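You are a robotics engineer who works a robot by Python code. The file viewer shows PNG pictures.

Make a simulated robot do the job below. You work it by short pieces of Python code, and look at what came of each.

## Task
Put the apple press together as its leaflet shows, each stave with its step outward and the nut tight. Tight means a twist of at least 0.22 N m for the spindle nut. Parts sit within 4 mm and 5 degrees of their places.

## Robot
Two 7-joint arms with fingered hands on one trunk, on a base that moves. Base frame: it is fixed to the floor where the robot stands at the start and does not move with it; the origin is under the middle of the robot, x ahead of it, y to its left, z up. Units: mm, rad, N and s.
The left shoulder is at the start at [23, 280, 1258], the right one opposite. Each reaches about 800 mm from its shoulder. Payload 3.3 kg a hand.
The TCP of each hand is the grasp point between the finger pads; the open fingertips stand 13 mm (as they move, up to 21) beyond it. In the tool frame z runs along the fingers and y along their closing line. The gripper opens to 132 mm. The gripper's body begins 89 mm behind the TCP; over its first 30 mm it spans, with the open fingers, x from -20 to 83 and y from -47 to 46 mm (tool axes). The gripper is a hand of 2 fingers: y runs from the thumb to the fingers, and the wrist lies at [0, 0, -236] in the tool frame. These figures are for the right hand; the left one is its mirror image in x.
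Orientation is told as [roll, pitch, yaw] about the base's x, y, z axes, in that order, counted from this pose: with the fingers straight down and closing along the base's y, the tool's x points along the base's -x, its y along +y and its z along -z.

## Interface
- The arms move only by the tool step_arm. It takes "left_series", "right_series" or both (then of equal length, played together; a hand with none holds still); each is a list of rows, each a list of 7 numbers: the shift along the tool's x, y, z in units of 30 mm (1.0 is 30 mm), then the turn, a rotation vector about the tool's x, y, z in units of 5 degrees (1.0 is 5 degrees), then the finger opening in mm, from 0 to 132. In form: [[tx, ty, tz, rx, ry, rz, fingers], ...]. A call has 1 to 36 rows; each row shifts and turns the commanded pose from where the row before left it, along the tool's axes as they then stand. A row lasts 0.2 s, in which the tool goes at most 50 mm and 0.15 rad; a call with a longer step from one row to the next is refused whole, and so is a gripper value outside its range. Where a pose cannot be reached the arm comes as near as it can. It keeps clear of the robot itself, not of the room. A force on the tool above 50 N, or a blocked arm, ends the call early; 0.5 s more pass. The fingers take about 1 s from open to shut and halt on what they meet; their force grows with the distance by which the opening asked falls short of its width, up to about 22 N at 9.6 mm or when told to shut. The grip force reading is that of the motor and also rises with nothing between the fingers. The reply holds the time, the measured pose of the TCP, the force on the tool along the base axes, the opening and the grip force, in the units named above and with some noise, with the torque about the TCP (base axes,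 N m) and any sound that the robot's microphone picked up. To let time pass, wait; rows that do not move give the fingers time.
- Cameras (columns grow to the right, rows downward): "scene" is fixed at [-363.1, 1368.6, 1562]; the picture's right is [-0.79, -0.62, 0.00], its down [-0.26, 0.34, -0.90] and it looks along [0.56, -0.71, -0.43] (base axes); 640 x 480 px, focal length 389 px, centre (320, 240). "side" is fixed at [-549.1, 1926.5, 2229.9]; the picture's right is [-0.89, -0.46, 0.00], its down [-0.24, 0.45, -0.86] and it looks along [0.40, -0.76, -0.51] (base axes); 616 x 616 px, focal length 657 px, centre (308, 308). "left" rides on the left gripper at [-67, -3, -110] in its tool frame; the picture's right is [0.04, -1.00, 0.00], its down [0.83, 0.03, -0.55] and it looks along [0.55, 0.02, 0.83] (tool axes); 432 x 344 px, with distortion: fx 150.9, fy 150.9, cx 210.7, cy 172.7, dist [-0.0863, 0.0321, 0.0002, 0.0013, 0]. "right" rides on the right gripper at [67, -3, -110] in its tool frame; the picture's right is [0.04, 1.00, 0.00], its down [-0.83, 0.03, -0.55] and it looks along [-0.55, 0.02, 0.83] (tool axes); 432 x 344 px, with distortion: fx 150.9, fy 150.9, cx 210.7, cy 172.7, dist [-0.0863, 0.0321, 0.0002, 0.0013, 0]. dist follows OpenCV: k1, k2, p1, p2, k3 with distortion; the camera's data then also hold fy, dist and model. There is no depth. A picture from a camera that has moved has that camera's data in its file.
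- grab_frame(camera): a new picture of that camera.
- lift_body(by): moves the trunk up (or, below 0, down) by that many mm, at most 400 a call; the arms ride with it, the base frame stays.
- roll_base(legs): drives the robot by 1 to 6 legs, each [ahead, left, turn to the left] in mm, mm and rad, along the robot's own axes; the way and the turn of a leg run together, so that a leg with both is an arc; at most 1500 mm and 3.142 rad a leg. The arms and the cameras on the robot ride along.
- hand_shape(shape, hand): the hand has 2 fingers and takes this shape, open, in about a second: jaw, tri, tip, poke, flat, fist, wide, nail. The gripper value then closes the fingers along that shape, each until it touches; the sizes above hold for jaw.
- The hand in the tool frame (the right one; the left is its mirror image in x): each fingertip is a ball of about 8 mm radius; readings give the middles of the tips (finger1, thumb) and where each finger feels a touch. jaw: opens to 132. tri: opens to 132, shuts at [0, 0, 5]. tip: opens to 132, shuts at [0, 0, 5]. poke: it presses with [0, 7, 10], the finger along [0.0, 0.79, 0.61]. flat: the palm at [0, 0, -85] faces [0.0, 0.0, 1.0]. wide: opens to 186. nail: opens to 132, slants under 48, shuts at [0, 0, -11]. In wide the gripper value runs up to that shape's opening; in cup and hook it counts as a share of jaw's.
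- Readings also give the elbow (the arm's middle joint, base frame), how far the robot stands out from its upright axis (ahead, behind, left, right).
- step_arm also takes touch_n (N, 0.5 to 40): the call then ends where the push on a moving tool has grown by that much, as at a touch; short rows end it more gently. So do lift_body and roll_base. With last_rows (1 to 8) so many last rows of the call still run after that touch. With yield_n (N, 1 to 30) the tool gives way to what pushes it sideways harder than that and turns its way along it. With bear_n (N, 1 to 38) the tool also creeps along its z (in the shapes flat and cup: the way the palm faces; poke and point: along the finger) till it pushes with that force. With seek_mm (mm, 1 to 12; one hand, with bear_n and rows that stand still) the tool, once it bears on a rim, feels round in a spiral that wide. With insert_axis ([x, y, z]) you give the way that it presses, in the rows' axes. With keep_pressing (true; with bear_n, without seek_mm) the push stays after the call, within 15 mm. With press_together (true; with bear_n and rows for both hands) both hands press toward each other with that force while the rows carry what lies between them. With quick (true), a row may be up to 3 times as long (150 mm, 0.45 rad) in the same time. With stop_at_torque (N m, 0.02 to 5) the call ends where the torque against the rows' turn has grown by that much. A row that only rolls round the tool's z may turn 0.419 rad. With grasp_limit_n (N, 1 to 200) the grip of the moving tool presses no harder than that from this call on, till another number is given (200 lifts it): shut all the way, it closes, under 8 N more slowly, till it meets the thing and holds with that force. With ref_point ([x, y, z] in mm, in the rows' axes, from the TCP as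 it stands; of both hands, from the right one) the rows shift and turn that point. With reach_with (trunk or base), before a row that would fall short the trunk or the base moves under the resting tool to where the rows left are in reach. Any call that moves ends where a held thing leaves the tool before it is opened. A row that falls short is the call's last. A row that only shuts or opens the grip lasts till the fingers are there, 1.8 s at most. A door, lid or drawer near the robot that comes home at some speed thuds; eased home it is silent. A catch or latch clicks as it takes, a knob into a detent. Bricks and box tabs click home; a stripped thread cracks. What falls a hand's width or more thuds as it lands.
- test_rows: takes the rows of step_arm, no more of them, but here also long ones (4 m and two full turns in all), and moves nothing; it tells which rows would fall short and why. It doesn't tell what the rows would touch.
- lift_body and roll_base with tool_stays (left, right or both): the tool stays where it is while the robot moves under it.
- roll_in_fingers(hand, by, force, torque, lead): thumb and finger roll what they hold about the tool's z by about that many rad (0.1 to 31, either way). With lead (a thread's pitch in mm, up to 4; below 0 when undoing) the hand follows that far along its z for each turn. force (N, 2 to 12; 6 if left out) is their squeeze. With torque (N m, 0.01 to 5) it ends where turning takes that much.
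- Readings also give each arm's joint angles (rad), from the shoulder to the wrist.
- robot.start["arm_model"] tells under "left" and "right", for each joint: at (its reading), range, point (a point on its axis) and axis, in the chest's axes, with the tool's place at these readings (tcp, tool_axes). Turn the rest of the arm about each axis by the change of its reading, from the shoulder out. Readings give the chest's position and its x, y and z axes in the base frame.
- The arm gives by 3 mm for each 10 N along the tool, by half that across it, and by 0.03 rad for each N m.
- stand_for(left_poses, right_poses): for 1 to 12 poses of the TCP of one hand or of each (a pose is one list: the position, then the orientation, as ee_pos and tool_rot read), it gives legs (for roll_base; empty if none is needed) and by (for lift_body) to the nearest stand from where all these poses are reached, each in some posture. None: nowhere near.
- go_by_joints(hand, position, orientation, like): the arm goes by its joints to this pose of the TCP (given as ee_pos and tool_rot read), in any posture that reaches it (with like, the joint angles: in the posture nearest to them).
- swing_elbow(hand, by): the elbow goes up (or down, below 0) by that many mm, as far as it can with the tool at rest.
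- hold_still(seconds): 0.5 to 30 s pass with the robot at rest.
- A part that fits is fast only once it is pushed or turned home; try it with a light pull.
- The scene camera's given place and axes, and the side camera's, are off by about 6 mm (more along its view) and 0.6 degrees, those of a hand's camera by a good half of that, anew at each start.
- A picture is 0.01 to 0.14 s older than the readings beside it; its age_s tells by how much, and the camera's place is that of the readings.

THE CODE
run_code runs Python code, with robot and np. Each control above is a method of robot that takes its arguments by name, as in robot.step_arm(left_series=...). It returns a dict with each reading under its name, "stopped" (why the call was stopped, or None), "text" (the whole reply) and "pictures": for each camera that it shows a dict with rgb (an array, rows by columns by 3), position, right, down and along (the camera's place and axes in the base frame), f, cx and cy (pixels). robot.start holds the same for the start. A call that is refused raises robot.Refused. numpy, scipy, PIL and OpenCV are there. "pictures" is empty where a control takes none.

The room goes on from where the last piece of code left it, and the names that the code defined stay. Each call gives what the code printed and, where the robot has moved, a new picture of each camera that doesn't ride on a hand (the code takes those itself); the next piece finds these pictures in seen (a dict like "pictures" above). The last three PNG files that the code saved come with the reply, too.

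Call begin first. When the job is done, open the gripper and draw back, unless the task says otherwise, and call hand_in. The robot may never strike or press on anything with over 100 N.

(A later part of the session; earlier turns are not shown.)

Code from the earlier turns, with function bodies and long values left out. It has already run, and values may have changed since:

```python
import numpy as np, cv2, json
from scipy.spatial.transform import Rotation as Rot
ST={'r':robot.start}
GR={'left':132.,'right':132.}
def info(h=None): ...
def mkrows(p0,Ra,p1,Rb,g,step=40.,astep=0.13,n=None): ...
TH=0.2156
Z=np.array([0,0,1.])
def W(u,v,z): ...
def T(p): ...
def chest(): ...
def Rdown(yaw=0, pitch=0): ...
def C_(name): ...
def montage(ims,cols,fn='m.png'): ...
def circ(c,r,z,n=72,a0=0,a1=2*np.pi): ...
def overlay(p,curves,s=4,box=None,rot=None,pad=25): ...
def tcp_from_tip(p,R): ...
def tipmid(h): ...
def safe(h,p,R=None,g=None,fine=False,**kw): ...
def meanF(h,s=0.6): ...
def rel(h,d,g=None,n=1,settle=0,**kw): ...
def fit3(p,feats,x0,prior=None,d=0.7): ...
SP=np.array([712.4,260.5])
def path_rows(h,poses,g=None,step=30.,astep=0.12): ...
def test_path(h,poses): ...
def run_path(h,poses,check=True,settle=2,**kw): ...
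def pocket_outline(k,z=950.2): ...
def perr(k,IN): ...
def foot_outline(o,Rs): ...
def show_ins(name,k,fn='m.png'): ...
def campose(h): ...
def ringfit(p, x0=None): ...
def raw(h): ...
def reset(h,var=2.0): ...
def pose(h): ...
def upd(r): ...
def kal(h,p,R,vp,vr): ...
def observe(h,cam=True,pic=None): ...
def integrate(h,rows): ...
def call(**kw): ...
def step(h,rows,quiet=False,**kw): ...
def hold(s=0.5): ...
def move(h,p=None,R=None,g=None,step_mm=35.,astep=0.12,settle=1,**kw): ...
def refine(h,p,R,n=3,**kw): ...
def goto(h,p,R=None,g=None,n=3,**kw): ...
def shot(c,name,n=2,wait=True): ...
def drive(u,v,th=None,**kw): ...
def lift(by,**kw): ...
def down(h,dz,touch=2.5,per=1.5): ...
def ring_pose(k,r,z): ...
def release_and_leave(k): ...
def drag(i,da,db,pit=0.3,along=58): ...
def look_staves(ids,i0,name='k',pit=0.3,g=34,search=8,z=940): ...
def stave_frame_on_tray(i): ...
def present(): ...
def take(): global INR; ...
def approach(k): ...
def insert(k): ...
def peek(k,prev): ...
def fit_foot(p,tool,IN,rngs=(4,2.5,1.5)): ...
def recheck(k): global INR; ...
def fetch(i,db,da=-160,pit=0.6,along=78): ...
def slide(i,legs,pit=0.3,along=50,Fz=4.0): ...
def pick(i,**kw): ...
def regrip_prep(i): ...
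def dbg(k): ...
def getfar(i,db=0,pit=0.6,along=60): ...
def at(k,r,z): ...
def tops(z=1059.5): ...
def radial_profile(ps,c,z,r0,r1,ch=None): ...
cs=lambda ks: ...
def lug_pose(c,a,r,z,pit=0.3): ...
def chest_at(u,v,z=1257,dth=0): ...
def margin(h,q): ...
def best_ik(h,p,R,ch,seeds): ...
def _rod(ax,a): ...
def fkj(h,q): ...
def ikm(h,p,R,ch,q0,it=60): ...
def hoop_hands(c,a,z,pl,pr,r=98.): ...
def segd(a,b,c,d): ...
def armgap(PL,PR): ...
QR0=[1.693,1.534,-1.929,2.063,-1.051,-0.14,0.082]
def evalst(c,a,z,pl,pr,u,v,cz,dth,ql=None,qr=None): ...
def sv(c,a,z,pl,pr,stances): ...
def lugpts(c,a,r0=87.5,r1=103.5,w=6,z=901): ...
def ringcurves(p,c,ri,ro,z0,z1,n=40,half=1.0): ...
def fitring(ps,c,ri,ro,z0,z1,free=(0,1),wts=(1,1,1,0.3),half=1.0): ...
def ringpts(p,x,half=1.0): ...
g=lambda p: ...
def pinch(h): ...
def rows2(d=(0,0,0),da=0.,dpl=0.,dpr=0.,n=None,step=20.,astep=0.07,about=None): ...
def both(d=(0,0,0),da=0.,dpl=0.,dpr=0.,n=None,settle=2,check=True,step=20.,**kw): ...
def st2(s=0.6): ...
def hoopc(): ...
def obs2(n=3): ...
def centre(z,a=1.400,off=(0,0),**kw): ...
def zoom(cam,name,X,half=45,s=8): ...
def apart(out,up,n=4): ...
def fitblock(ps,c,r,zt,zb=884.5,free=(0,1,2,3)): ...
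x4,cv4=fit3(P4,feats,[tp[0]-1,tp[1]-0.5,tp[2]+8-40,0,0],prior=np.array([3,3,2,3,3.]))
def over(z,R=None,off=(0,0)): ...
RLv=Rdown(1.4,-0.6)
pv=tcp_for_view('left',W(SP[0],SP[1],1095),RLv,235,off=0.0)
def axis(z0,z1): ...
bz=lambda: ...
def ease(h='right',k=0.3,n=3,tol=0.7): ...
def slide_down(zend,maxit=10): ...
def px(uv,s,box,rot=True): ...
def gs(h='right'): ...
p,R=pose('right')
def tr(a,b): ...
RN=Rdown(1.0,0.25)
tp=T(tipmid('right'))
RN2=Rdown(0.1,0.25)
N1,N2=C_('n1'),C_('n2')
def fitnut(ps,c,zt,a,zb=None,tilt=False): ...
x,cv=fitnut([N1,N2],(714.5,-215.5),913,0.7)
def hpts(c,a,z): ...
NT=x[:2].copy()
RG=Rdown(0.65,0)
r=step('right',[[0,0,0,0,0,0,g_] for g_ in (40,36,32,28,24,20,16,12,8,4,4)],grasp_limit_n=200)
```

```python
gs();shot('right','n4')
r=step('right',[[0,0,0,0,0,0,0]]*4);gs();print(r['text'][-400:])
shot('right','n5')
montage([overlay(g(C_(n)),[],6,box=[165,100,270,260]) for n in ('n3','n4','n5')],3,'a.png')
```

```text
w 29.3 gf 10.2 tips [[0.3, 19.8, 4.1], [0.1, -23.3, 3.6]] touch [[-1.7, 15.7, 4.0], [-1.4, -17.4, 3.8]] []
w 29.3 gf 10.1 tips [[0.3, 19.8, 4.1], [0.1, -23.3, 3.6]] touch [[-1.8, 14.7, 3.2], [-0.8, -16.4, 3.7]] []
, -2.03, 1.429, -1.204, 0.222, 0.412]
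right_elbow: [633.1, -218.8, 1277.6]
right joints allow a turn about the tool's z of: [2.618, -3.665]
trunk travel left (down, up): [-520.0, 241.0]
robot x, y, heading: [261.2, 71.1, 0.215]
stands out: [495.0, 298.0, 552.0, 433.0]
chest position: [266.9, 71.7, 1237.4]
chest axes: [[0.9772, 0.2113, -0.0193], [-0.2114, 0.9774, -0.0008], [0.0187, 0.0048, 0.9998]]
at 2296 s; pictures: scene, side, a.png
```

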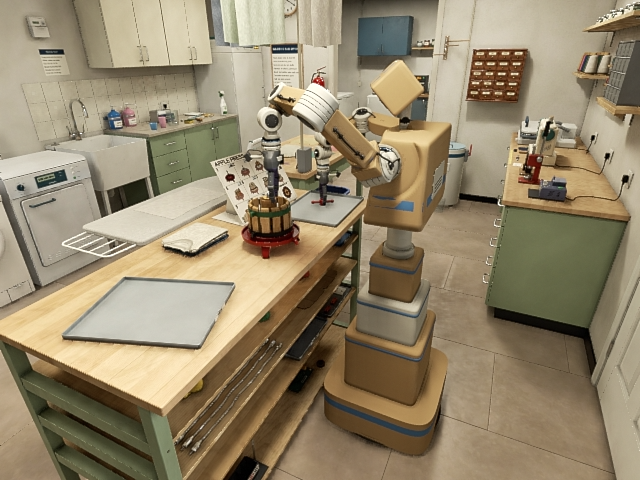

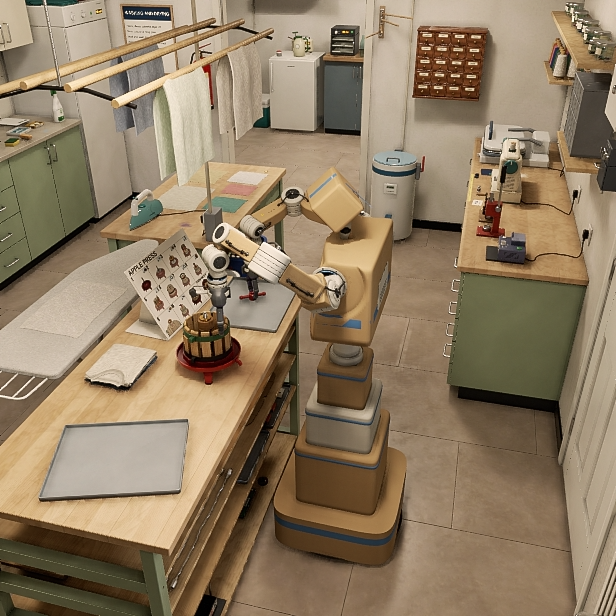

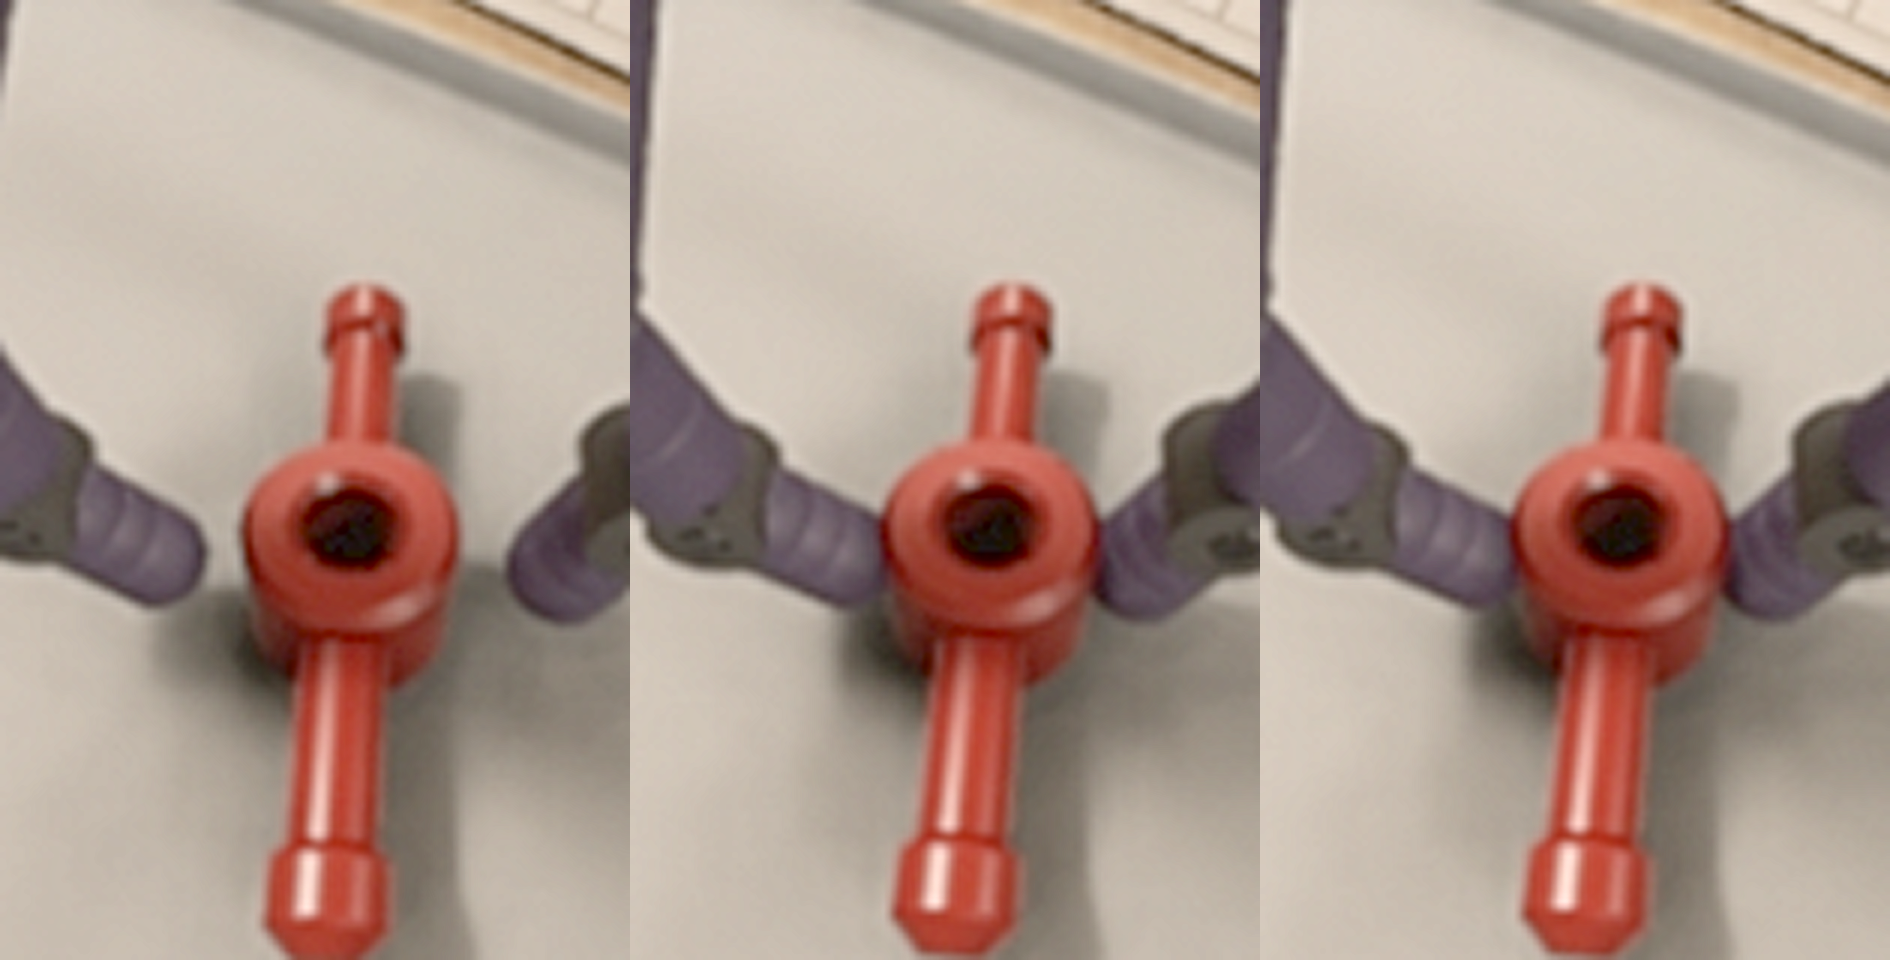

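```python
step('right',[[0,0,0,0,0,0,g_] for g_ in (20,28,34,38,38)]);gs()
rel('right',(0.5,0.4,-0.7),settle=2)
r=step('right',[[0,0,0,0,0,0,g_] for g_ in (34,30,26,22,18,14,12,12)],grasp_limit_n=18);gs();print(meanF('right'));gs()
assert ST['r']['right_gripper_force']>8 and ST['r']['right_width']>22
shot('right','n4')
rel('right',(0,0,30),n=6,settle=2);gs();print(meanF('right'));shot('right','n5')
tp=T(tipmid('right'))
x4,cv4=fitnut([C_('n4')],NT,914,0.65,tilt=True);print(x4)
x,cv=fitnut([C_('n5')],NT,944,0.65,tilt=True);print(x,tp)
p,R=pose('right');print(R.T@(W(*x[:3])-p))
montage([overlay(g(C_('n4')),cv4,6,box=[165,95,270,260]),overlay(g(C_('n5')),cv+[hpts(x,0.65,x[2]-9)],6,box=[165,95,270,260])],2,'a.png')
```

```text
w 38.1 gf 0.0 tips [[-0.1, 27.2, 5.2], [0.6, -27.5, 3.3]] touch None []
w 28.4 gf 16.8 tips [[0.4, 20.6, 4.8], [0.2, -21.6, 3.7]] touch [[-1.6, 15.1, 4.5], [-0.9, -15.9, 4.2]] []
[-0.32 -0.45 -0.23]
w 28.2 gf 18.0 tips [[0.4, 20.6, 4.8], [-0.3, -21.3, 3.7]] touch [[-2.8, 15.3, 3.4], [-0.5, -17.0, 3.9]] []
w 28.2 gf 18.3 tips [[0.4, 20.6, 4.8], [-0.3, -21.3, 3.7]] touch [[-2.0, 14.7, 4.2], [-1.6, -15.9, 4.1]] []
[ 0.11 -0.03 -1.65]
[ 717.61 -216.11  916.5     3.4    -0.37]
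[ 717.98 -215.46  945.52    2.22   -1.74] [ 716.78 -215.48  931.63]
[-0.95 -0.73 -8.89]
at 2305 s; pictures: scene, side, a.png
```

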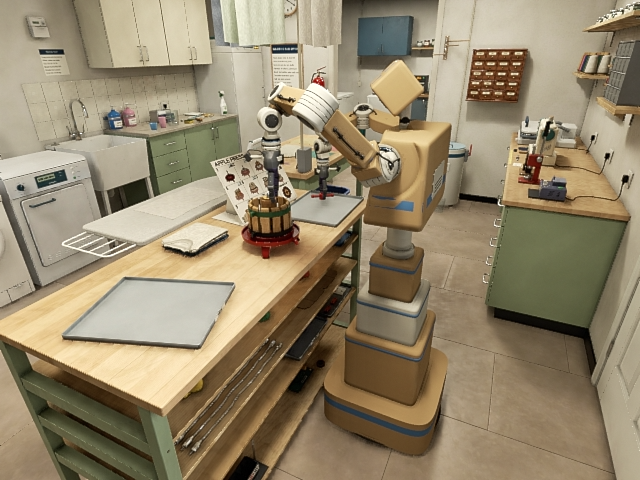

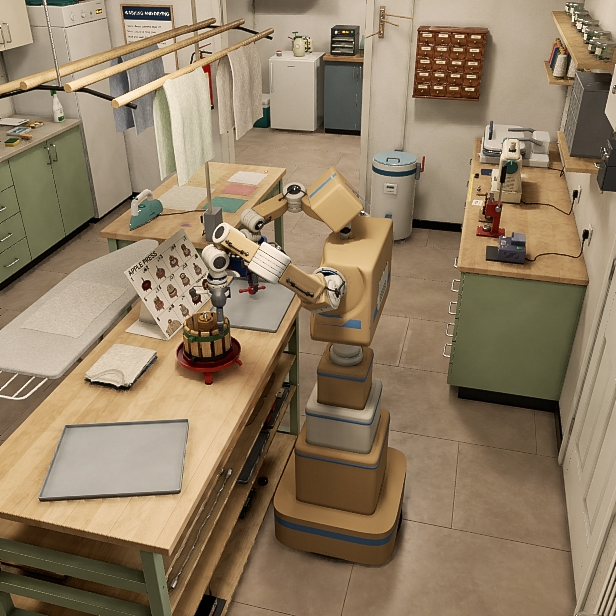

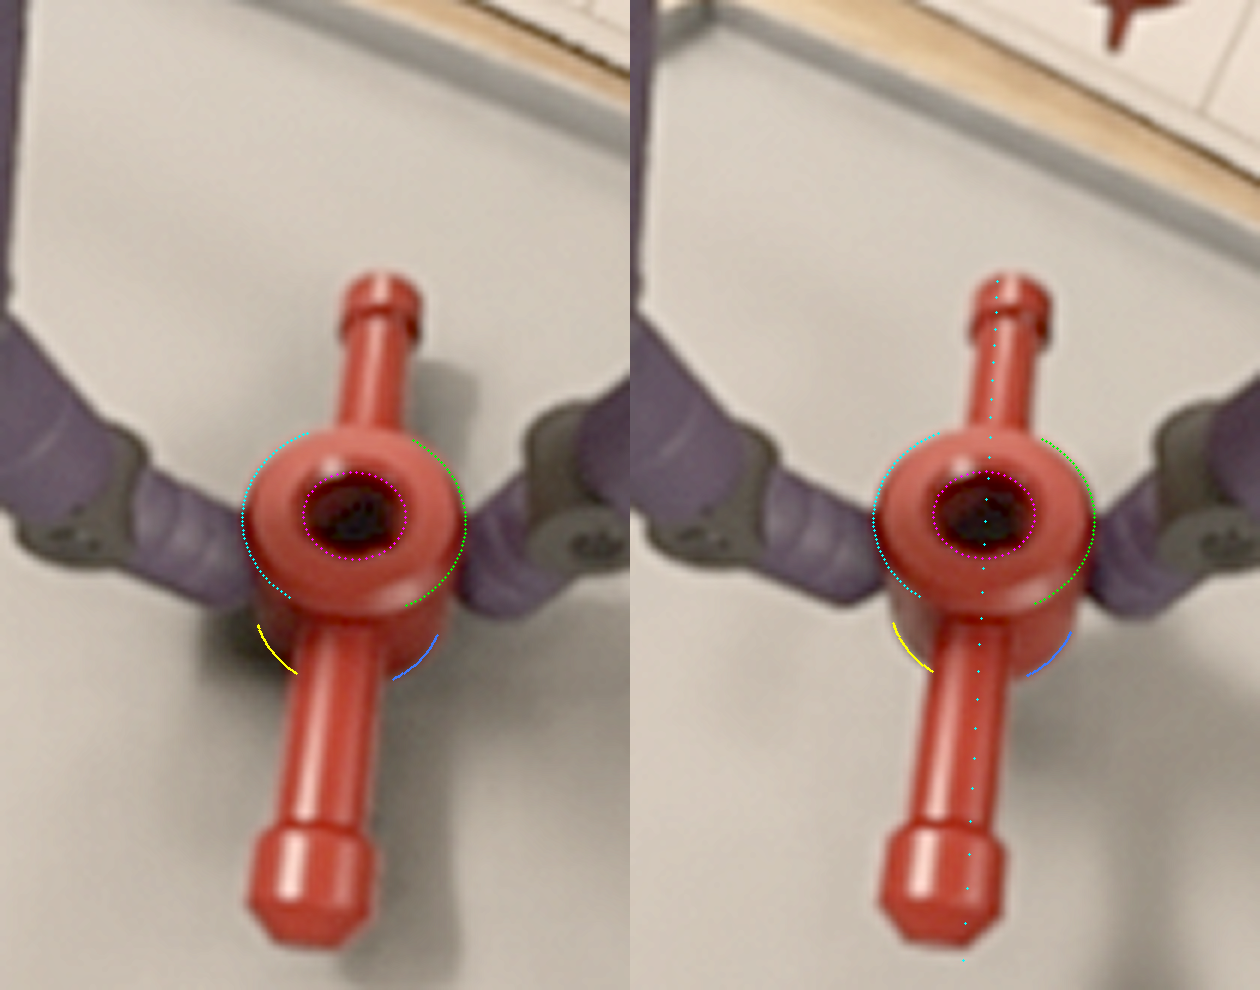

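```python
BT=np.array([-2.0,-0.7,21.5])
safe('right',W(716,-230,1090),RG,step_mm=20)
r=lift(55);print(r['chest position'],T(pose('right')[0]),T(pose('left')[0]));gs()
r=drive(268,345,TH);print(r['stopped']);gs();print(T(pose('right')[0]),T(pose('left')[0]))
for yaw in (-0.6,0,0.8,1.57,2.4,3.14,3.8):
    R=Rdown(yaw,0);q,e,m,_=ikm('right',W(SP[0],SP[1],1105),R,chest(),np.r_[QR0[:6],1.45-yaw]);print(yaw,round(e,1),round(m,2),q.round(2))
safe('right',*over(1118,RG),step_mm=20);gs();info('right')
print([l for l in ST['r']['text'].split('\n') if 'allow' in l])
```

```text
[267.2, 71.5, 1292.0] [ 716.21 -230.76 1144.4 ] [ 594.32  401.35 1200.1 ]
w 27.5 gf 17.6 tips [[0.4, 20.6, 4.8], [-0.3, -21.3, 3.7]] touch [[-2.3, 14.9, 4.1], [-2.0, -16.8, 3.5]] []
base uv [263.89 342.99] 0.221 None
None
w 27.5 gf 17.7 tips [[0.4, 20.6, 4.8], [-0.3, -21.3, 3.7]] touch [[-1.6, 14.2, 2.9], [-2.2, -16.2, 3.9]] []
[ 714.53   99.95 1143.2 ] [ 586.62  732.66 1200.8 ]
-0.6 0.0 0.26 [ 2.16 -0.14 -2.23  1.18 -1.09  0.8   1.93]
0 0.0 0.26 [ 2.16 -0.14 -2.23  1.18 -1.08  0.8   1.33]
0.8 0.0 0.26 [ 2.16 -0.14 -2.23  1.18 -1.08  0.8   0.54]
1.57 0.0 0.26 [ 2.16 -0.14 -2.23  1.18 -1.08  0.8  -0.23]
2.4 0.0 0.26 [ 2.16 -0.14 -2.23  1.18 -1.08  0.8  -1.06]
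3.14 0.0 0.26 [ 2.16 -0.14 -2.23  1.18 -1.08  0.8  -1.8 ]
3.8 0.0 0.26 [ 2.17 -0.14 -2.25  1.2  -1.05  0.81 -2.44]
w 27.7 gf 17.6 tips [[0.4, 20.6, 4.8], [-0.3, -21.3, 3.7]] touch [[-2.3, 15.1, 3.9], [-1.6, -15.8, 4.0]] []
right pos [637.3, 405.5, 1138.1] rot [-0.001, 0.001, 0.868] F [-0.5, 0.3, -1.2] M [0.02, 0.03, -0.02] w 27.7 gf 17.6 q [2.199, -0.131, -2.142, 1.134, -1.251, 0.822, 0.571]
t 2314.7 base [184.5, 391.2, 0.221] chest [193.4, 392.9, 1293.0] stopped None
["right joints allow a turn about the tool's z of: [2.443, -4.014]"]
at 2315 s; pictures: scene, side
```

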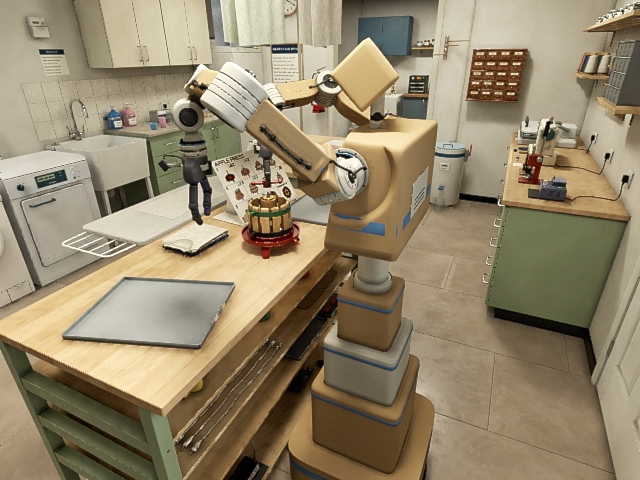

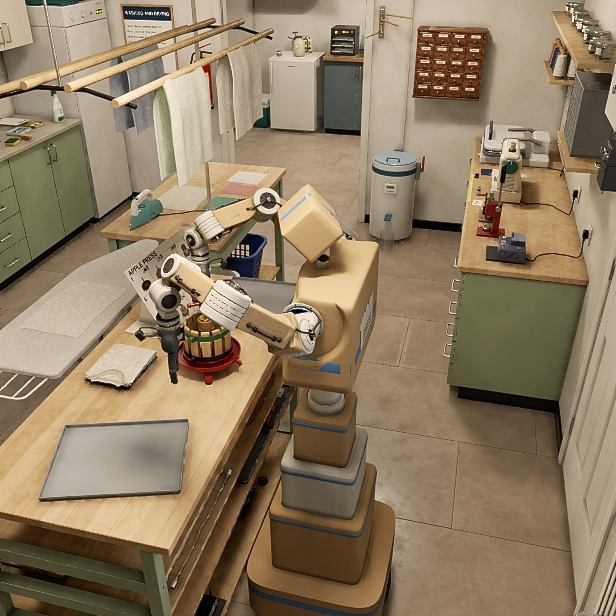

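```python
run_path('right',[over(1118,Rdown(1.9,0)),over(1118,Rdown(3.14,0))]);gs()
run_path('left',[(W(660,600,1170),Rdown(0.9,-0.3)),(pv+W(3,20,-8),RLv)])
step('left',[[0,0,0,0,0,0,110]]*4)
RS=Rdown(3.14,0)
goto('right',*over(1104,RS),n=5);gs()
shot('left','l1');shot('right','r1')
c=bz()
montage([overlay(g(C_(nm)),[axis(1076,1135),circ(c,15.5,c[2],40),circ(c,15.5,c[2]+27,40)],8,box=[165,110,270,220]) for nm in ('l1','r1')],2,'a.png');info()
```

```text
w 27.4 gf 18.3 tips [[0.4, 20.6, 4.8], [-0.3, -21.3, 3.7]] touch [[-1.9, 14.8, 4.1], [-2.4, -16.1, 4.5]] []
w 27.1 gf 18.0 tips [[0.4, 20.6, 4.8], [-0.3, -21.3, 3.7]] touch [[-2.2, 15.0, 3.6], [-1.7, -15.9, 4.3]] []
left pos [631.3, 528.7, 1120.2] rot [0.002, 0.598, 1.614] F [0.8, -0.4, 0.1] M [-0.01, -0.01, 0.01] w 109.3 gf 0.1 q [1.873, 0.246, -1.782, 1.185, -1.033, 0.71, -0.576]
right pos [642.0, 404.6, 1124.7] rot [-0.005, 0.003, -2.93] F [0.0, 0.4, -2.6] M [0.03, -0.04, 0.06] w 27.1 gf 17.7 q [2.258, -0.131, -2.3, 1.257, -0.96, 0.876, -1.717]
t 2331.1 base [184.5, 391.2, 0.221] chest [195.2, 392.1, 1292.4] stopped None
at 2331 s; pictures: scene, side, a.png
```

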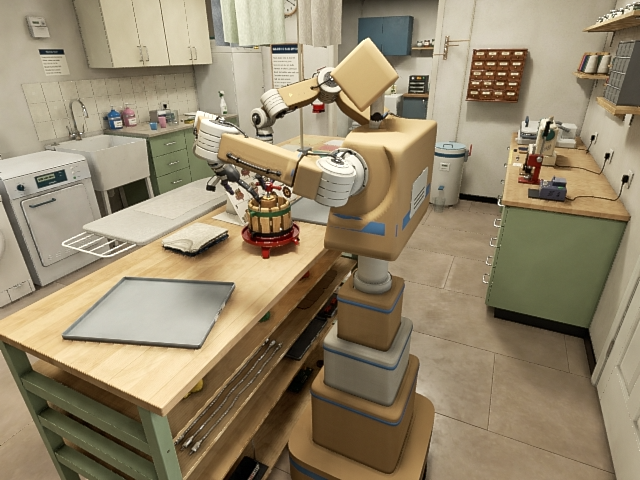

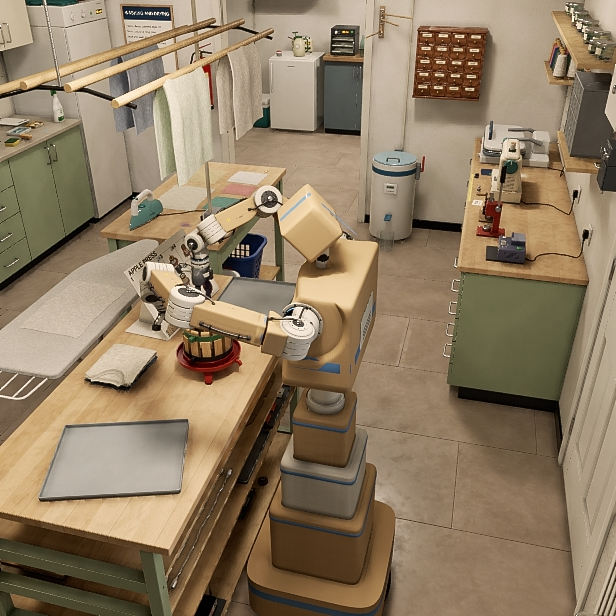

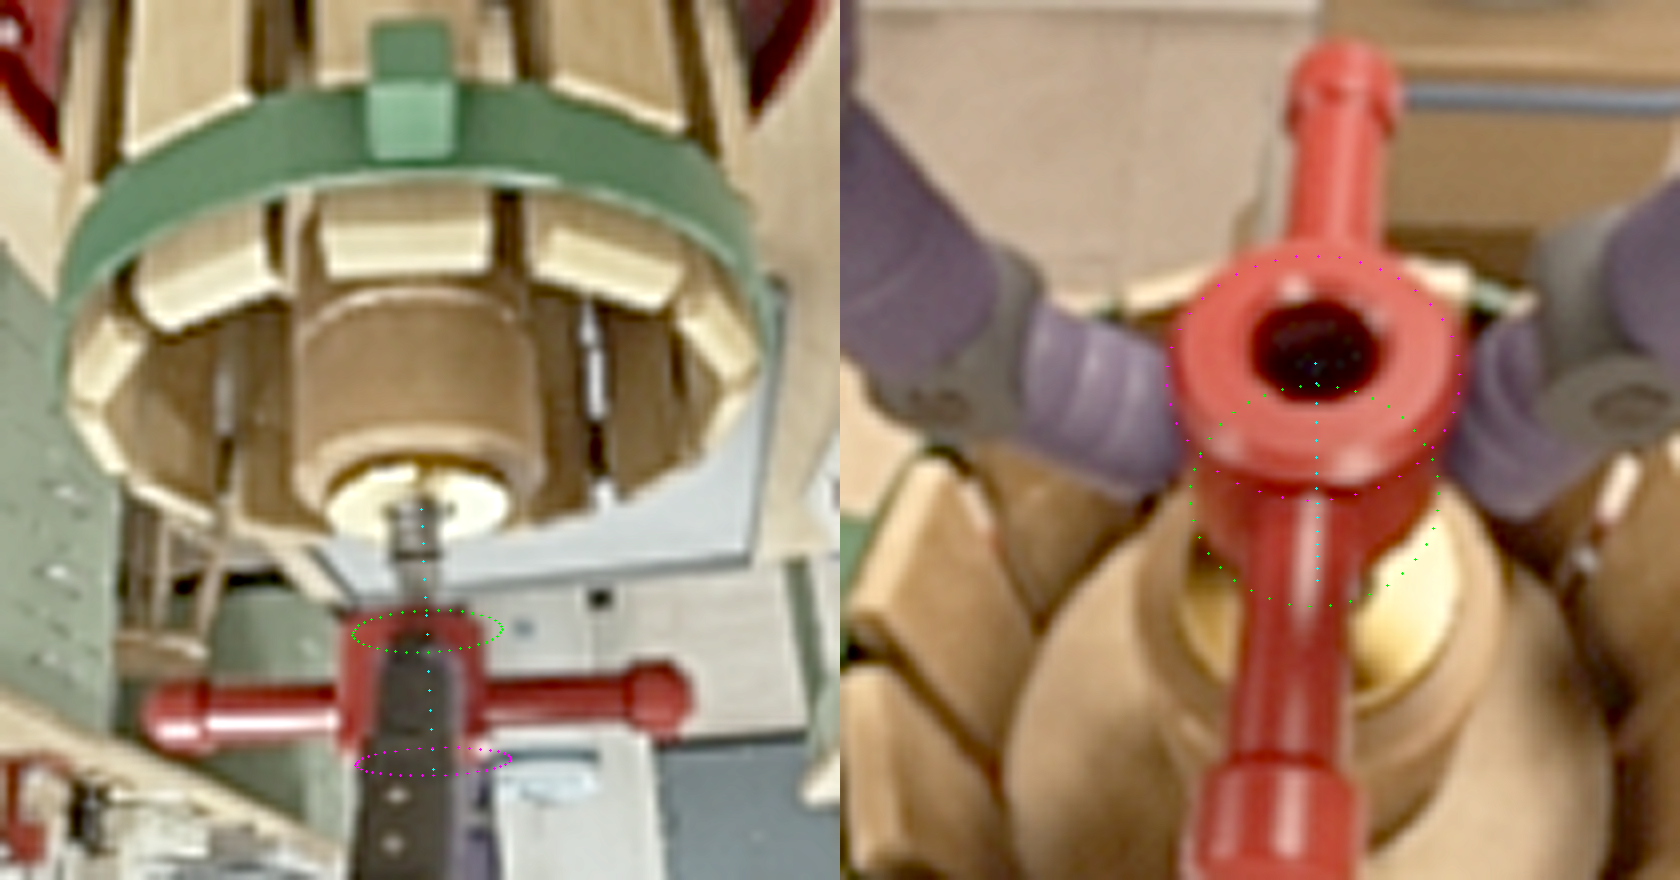

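```python
rel('right',(1.7,0,0),settle=2)
p,R=pose('right');BT=R.T@(W(SP[0],SP[1],bz()[2])-p);print(BT)
r=down('right',24,touch=2.2,per=0.7);print(r['stopped'],bz(),meanF('right'));gs();print(r['text'][:300])
shot('left','l1');shot('right','r1')
c=bz()
montage([overlay(g(C_(nm)),[],8,box=[165,110,270,220]) for nm in ('l1','r1')],2,'a.png')
```

```text
[-3.67 -1.   21.5 ]
stopped in row 13 (right hand): the force on the tool changed by as much as was asked; the commanded pose now lies on the row's line, as far along as the tool got [ 712.46  261.56 1093.1 ] [-0.31  0.08 -2.62]
w 26.8 gf 17.8 tips [[-0.4, 18.5, 3.9], [-0.3, -21.3, 3.7]] touch [[-2.0, 13.5, 3.9], [-1.7, -16.1, 3.5]] []
time_s: 2335.0
left_ee_pos: [631.3, 528.7, 1120.3]
left_tool_rot: [0.002, 0.598, 1.614]
left_contact_force: [-0.5, 0.5, 0.1]
left_moment: [-0.01, 0.02, 0.01]
left_width: 109.3
left_gripper_force: 0.0
left_shape: jaw
left_fingertips: [[0.1, 61.8, 6.1], [0.4, -62.7, 4.4]]
left_joint angles: [1.873, 0.
at 2337 s; pictures: scene, side, a.png
```

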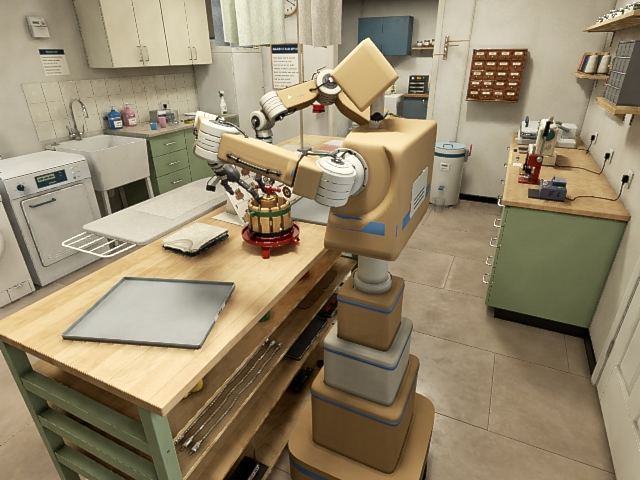

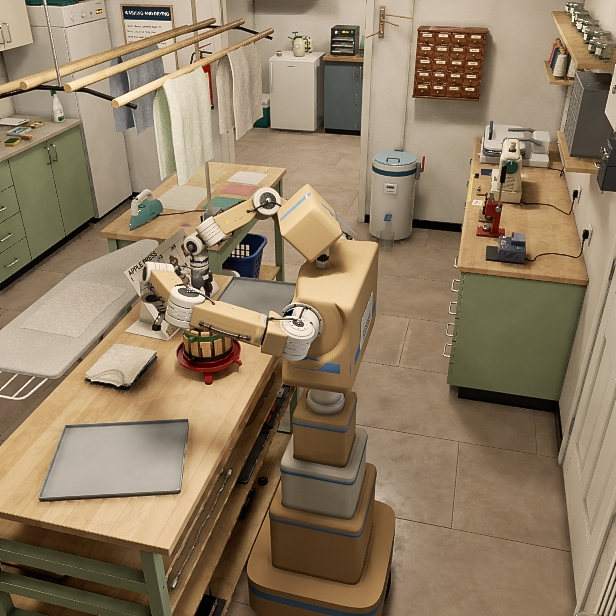

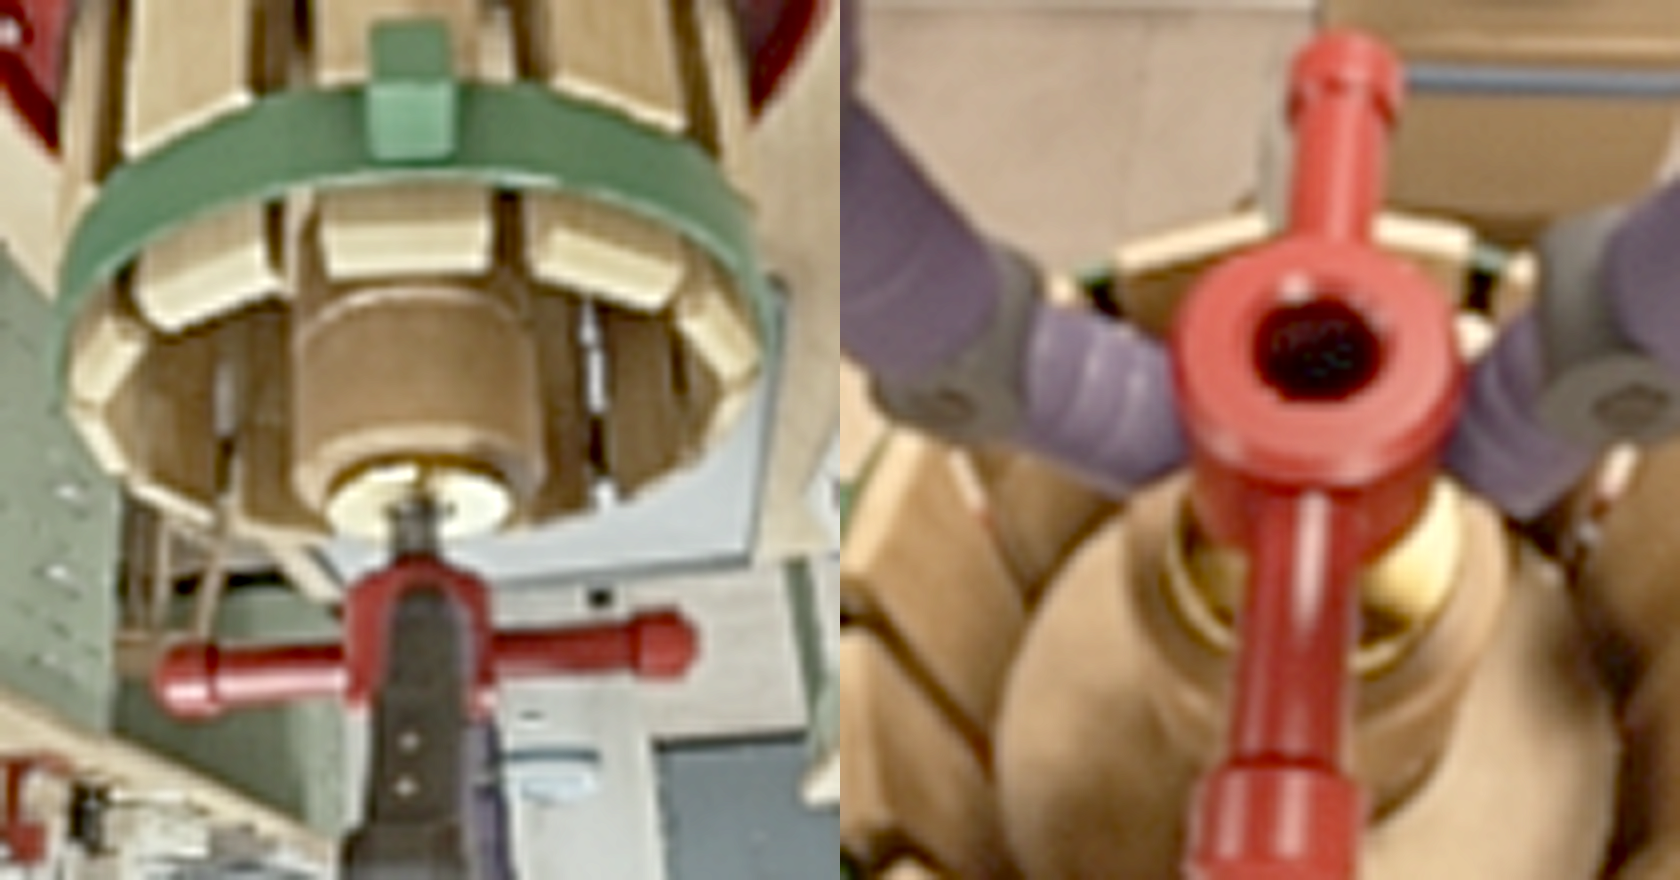

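```python
def FM(n=6,h='right'):
    F=[];M=[]
    for i in range(n):
        r=hold(0.5);F.append(T(r[h+'_mean force']));M.append(T(r[h+'_moment']))
    return np.mean(F,0).round(2),np.mean(M,0).round(3)
print(bz().round(1),*FM(3))
for dz in (-0.7,-0.7,-0.7,-0.7):
    rel('right',(0,0,dz),settle=2);f,m=FM(2);print(bz().round(1),f,m)
    if f[2]>2.5: break
gs()
```

```text
[ 712.5  261.8 1093.4] [ 0.    0.1  -2.85] [ 0.03 -0.02  0.01]
[ 712.5  261.8 1092.7] [-0.06  0.17 -2.9 ] [ 0.01 -0.02 -0.03]
[ 712.5  261.8 1092. ] [-0.01 -0.06 -0.58] [ 0.01 -0.   -0.03]
[ 712.5  261.8 1091.3] [2.98 0.57 2.32] [ 0.01 -0.01 -0.01]
[ 712.5  261.8 1090.6] [2.77 1.27 1.44] [-0.04 -0.02 -0.03]
w 27.8 gf 18.3 tips [[-0.4, 18.5, 3.9], [-0.3, -21.3, 3.7]] touch [[-2.6, 14.7, 4.0], [-1.6, -16.0, 4.6]] []
at 2345 s; pictures: scene, side
```

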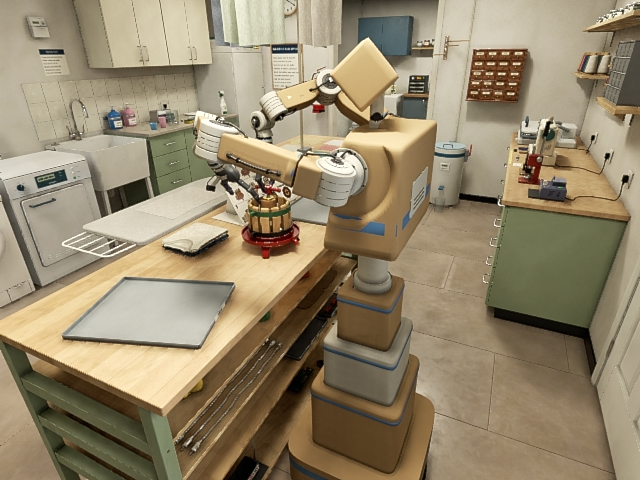

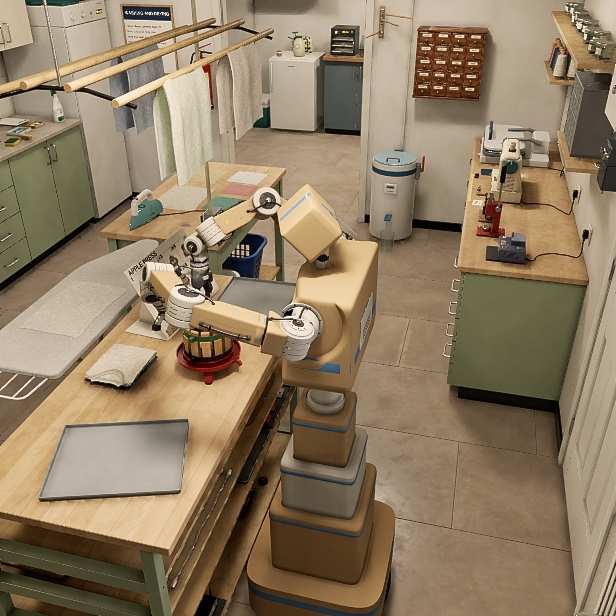

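```python
src='''
def yawnow():
    R=pose('right')[1];xv=-T(R[:,0]);a=np.arctan2(xv[1],xv[0]);return a if a>-1.5 else a+2*np.pi
def turn(da,lead=4.0,per=0.1,**kw):
    p0,Ra=pose('right');c=p0+Ra@BT;n=max(1,int(np.ceil(abs(da)/per)));rows=[];pp,Rp=p0,Ra
    for i in range(1,n+1):
        Rz=Rot.from_euler('z',da*i/n).as_matrix();Rb=Rz@Ra;p1=c+Z*lead*da*i/n/(2*np.pi)-Rb@BT
        rows+=mkrows(pp,Rp,p1,Rb,GR['right'],n=1);pp,Rp=p1,Rb
    return step('right',rows+[[0,0,0,0,0,0,GR['right']]]*2,**kw)
def ease3(fz=0.0,tol=0.9,n=2):
    f=meanF('right')
    for i in range(n):
        e=f-[0,0,fz]
        if np.abs(e).max()<tol: break
        rel('right',np.clip(e*[0.25,0.25,0.3],-1,1),settle=2);f=meanF('right')
    return f
'''
open('lib31.py','w').write(src);exec(src)
print(ease3(0.5,n=3),bz())
for i in range(6):
    r=turn(-np.pi/6,stop_at_torque=0.15);f,m=FM(2);print(r['stopped'],round(yawnow(),2),bz().round(1),f,m,end=' ');gs()
    if r['stopped']: break
    ease3(0.5)
shot('left','l1');shot('right','r1')
montage([overlay(g(C_(nm)),[],8,box=[165,110,270,220]) for nm in ('l1','r1')],2,'a.png')
```

```text
[-1.44 -1.24  0.45] [ 714.2   262.38 1091.12]
None 2.62 [ 714.2  262.4 1090.8] [-2.09 -3.34  0.19] [-0.04  0.02  0.07] w 27.0 gf 17.9 tips [[0.1, 20.9, 4.6], [-0.3, -19.1, 3.4]] touch [[-3.0, 14.6, 4.1], [-2.2, -13.3, 3.7]] []
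None 2.09 [ 714.1  261.1 1090.5] [ 0.12 -2.96  1.23] [ 0.01 -0.02  0.04] w 27.5 gf 18.3 tips [[0.3, 18.4, 4.0], [-0.3, -19.1, 3.4]] touch [[-2.1, 14.2, 4.3], [-2.4, -13.5, 2.3]] []
None 1.57 [ 714.4  259.8 1090.5] [-2.24 -3.31  0.45] [0.01 0.02 0.07] w 27.5 gf 17.8 tips [[0.3, 18.4, 4.0], [-0.3, -19.1, 3.4]] touch [[-1.5, 15.4, 3.7], [-2.5, -13.8, 3.3]] []
None 1.04 [ 713.4  258.7 1090.2] [-5.14 -1.4   3.03] [-0.01  0.01  0.07] w 27.7 gf 17.9 tips [[0.3, 18.4, 4.0], [-0.3, -19.1, 3.4]] touch [[-2.0, 14.3, 4.3], [-1.6, -14.3, 3.3]] []
None 0.52 [ 711.4  258.2 1090.7] [-5.61  0.5  -0.32] [0.   0.03 0.04] w 27.6 gf 18.0 tips [[0.3, 18.4, 4.0], [-0.3, -19.1, 3.4]] touch [[-1.9, 15.7, 3.3], [-2.5, -14.1, 3.4]] []
None -0.0 [ 709.6  258.6 1089.5] [-2.79  3.99  0.37] [0.04 0.04 0.04] w 27.3 gf 18.0 tips [[0.3, 18.4, 4.0], [-0.3, -19.1, 3.4]] touch [[-1.5, 13.7, 3.7], [-1.4, -13.1, 3.0]] []
at 2386 s; pictures: scene, side, a.png
```

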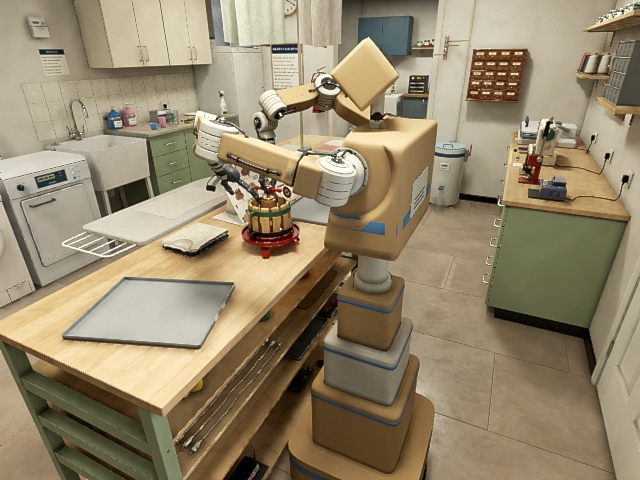

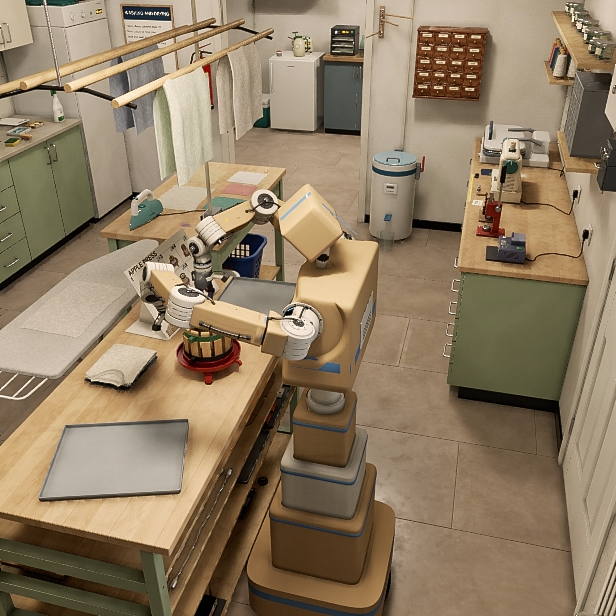

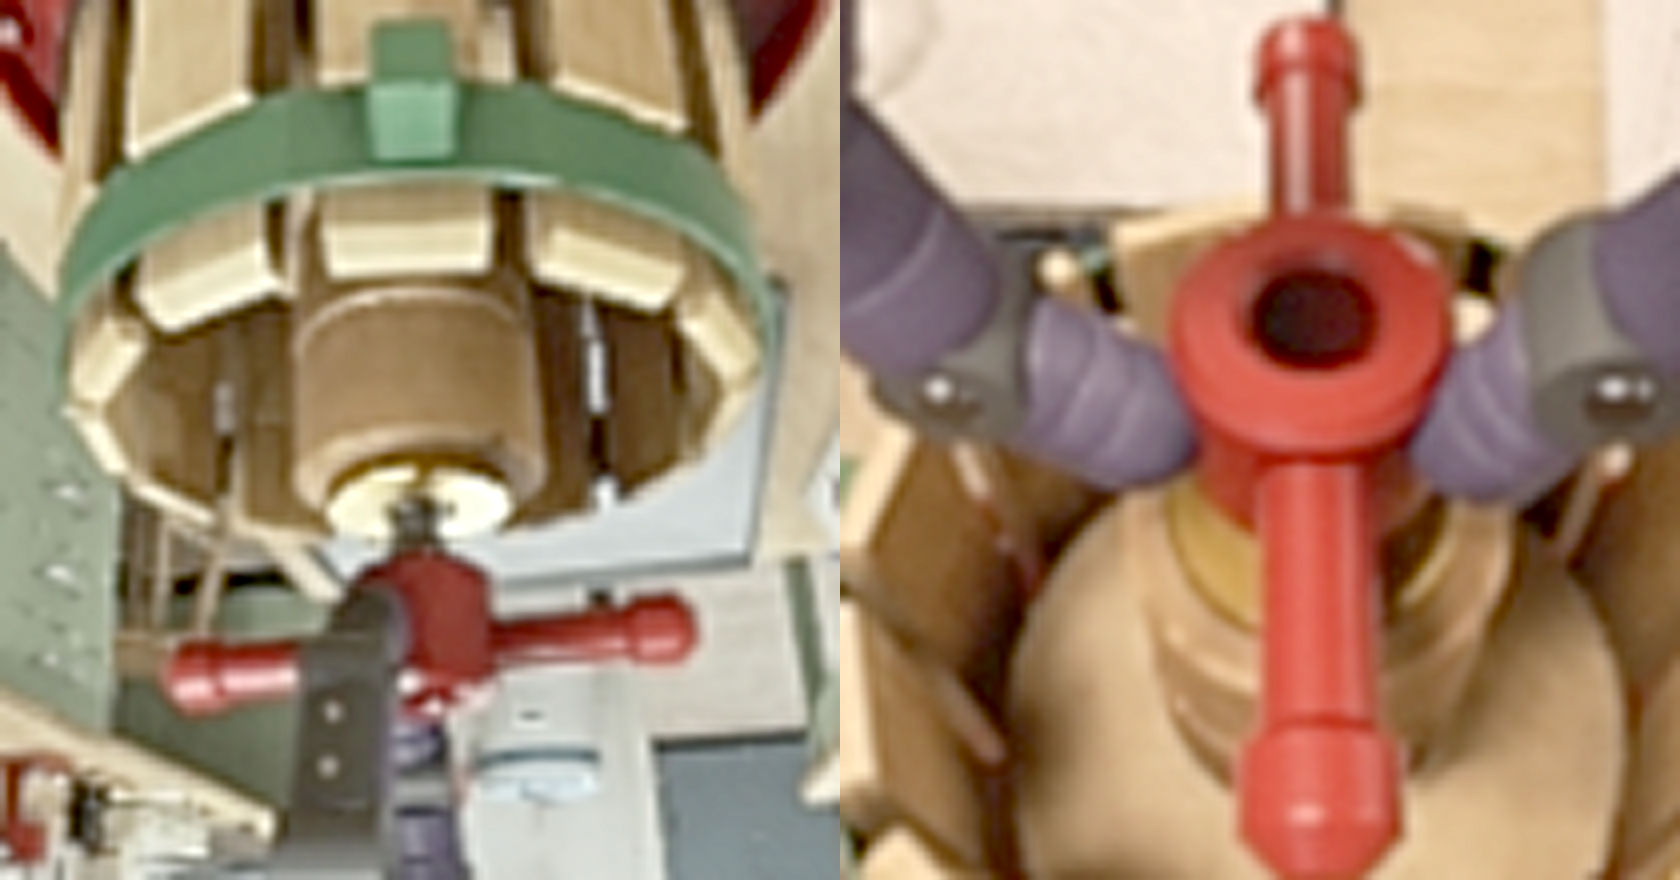

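```python
step('right',[[0,0,0,0,0,0,g_] for g_ in (18,24,28,32,36,40,46,46)]);gs();print(meanF('right'))
r=rel('right',(0,0,28),n=8,touch_n=3);print(r['stopped'])
SPN=np.array([712.7,260.0])
goto('right',W(SPN[0],SPN[1],1138),Rdown(0,0),n=4)
shot('left','l1');shot('right','r1')
def nutpose(zt,a):
    PR,PL=C_('r1'),C_('l1')
    x,cv=fitnut([PR],SPN,zt,a);return x,cv
x,cv=nutpose(1117,0.0);print(x)
def nutmodel(zb,a): return [circ(SPN,15.5,zb,40),circ(SPN,15.5,zb+27,40),hpts(SPN,a,zb+18.5)]
montage([overlay(g(C_(nm)),nutmodel(1090,0),8,box=[165,95,270,220]) for nm in ('l1','r1')],2,'a.png')
```

```text
w 46.3 gf 0.1 tips [[-0.8, 31.4, 4.2], [0.7, -30.9, 4.7]] touch None []
[ 0.18 -0.02  0.13]
None
[ 709.63  259.28 1124.52   -0.16   -0.14]
at 2396 s; pictures: scene, side, a.png
```

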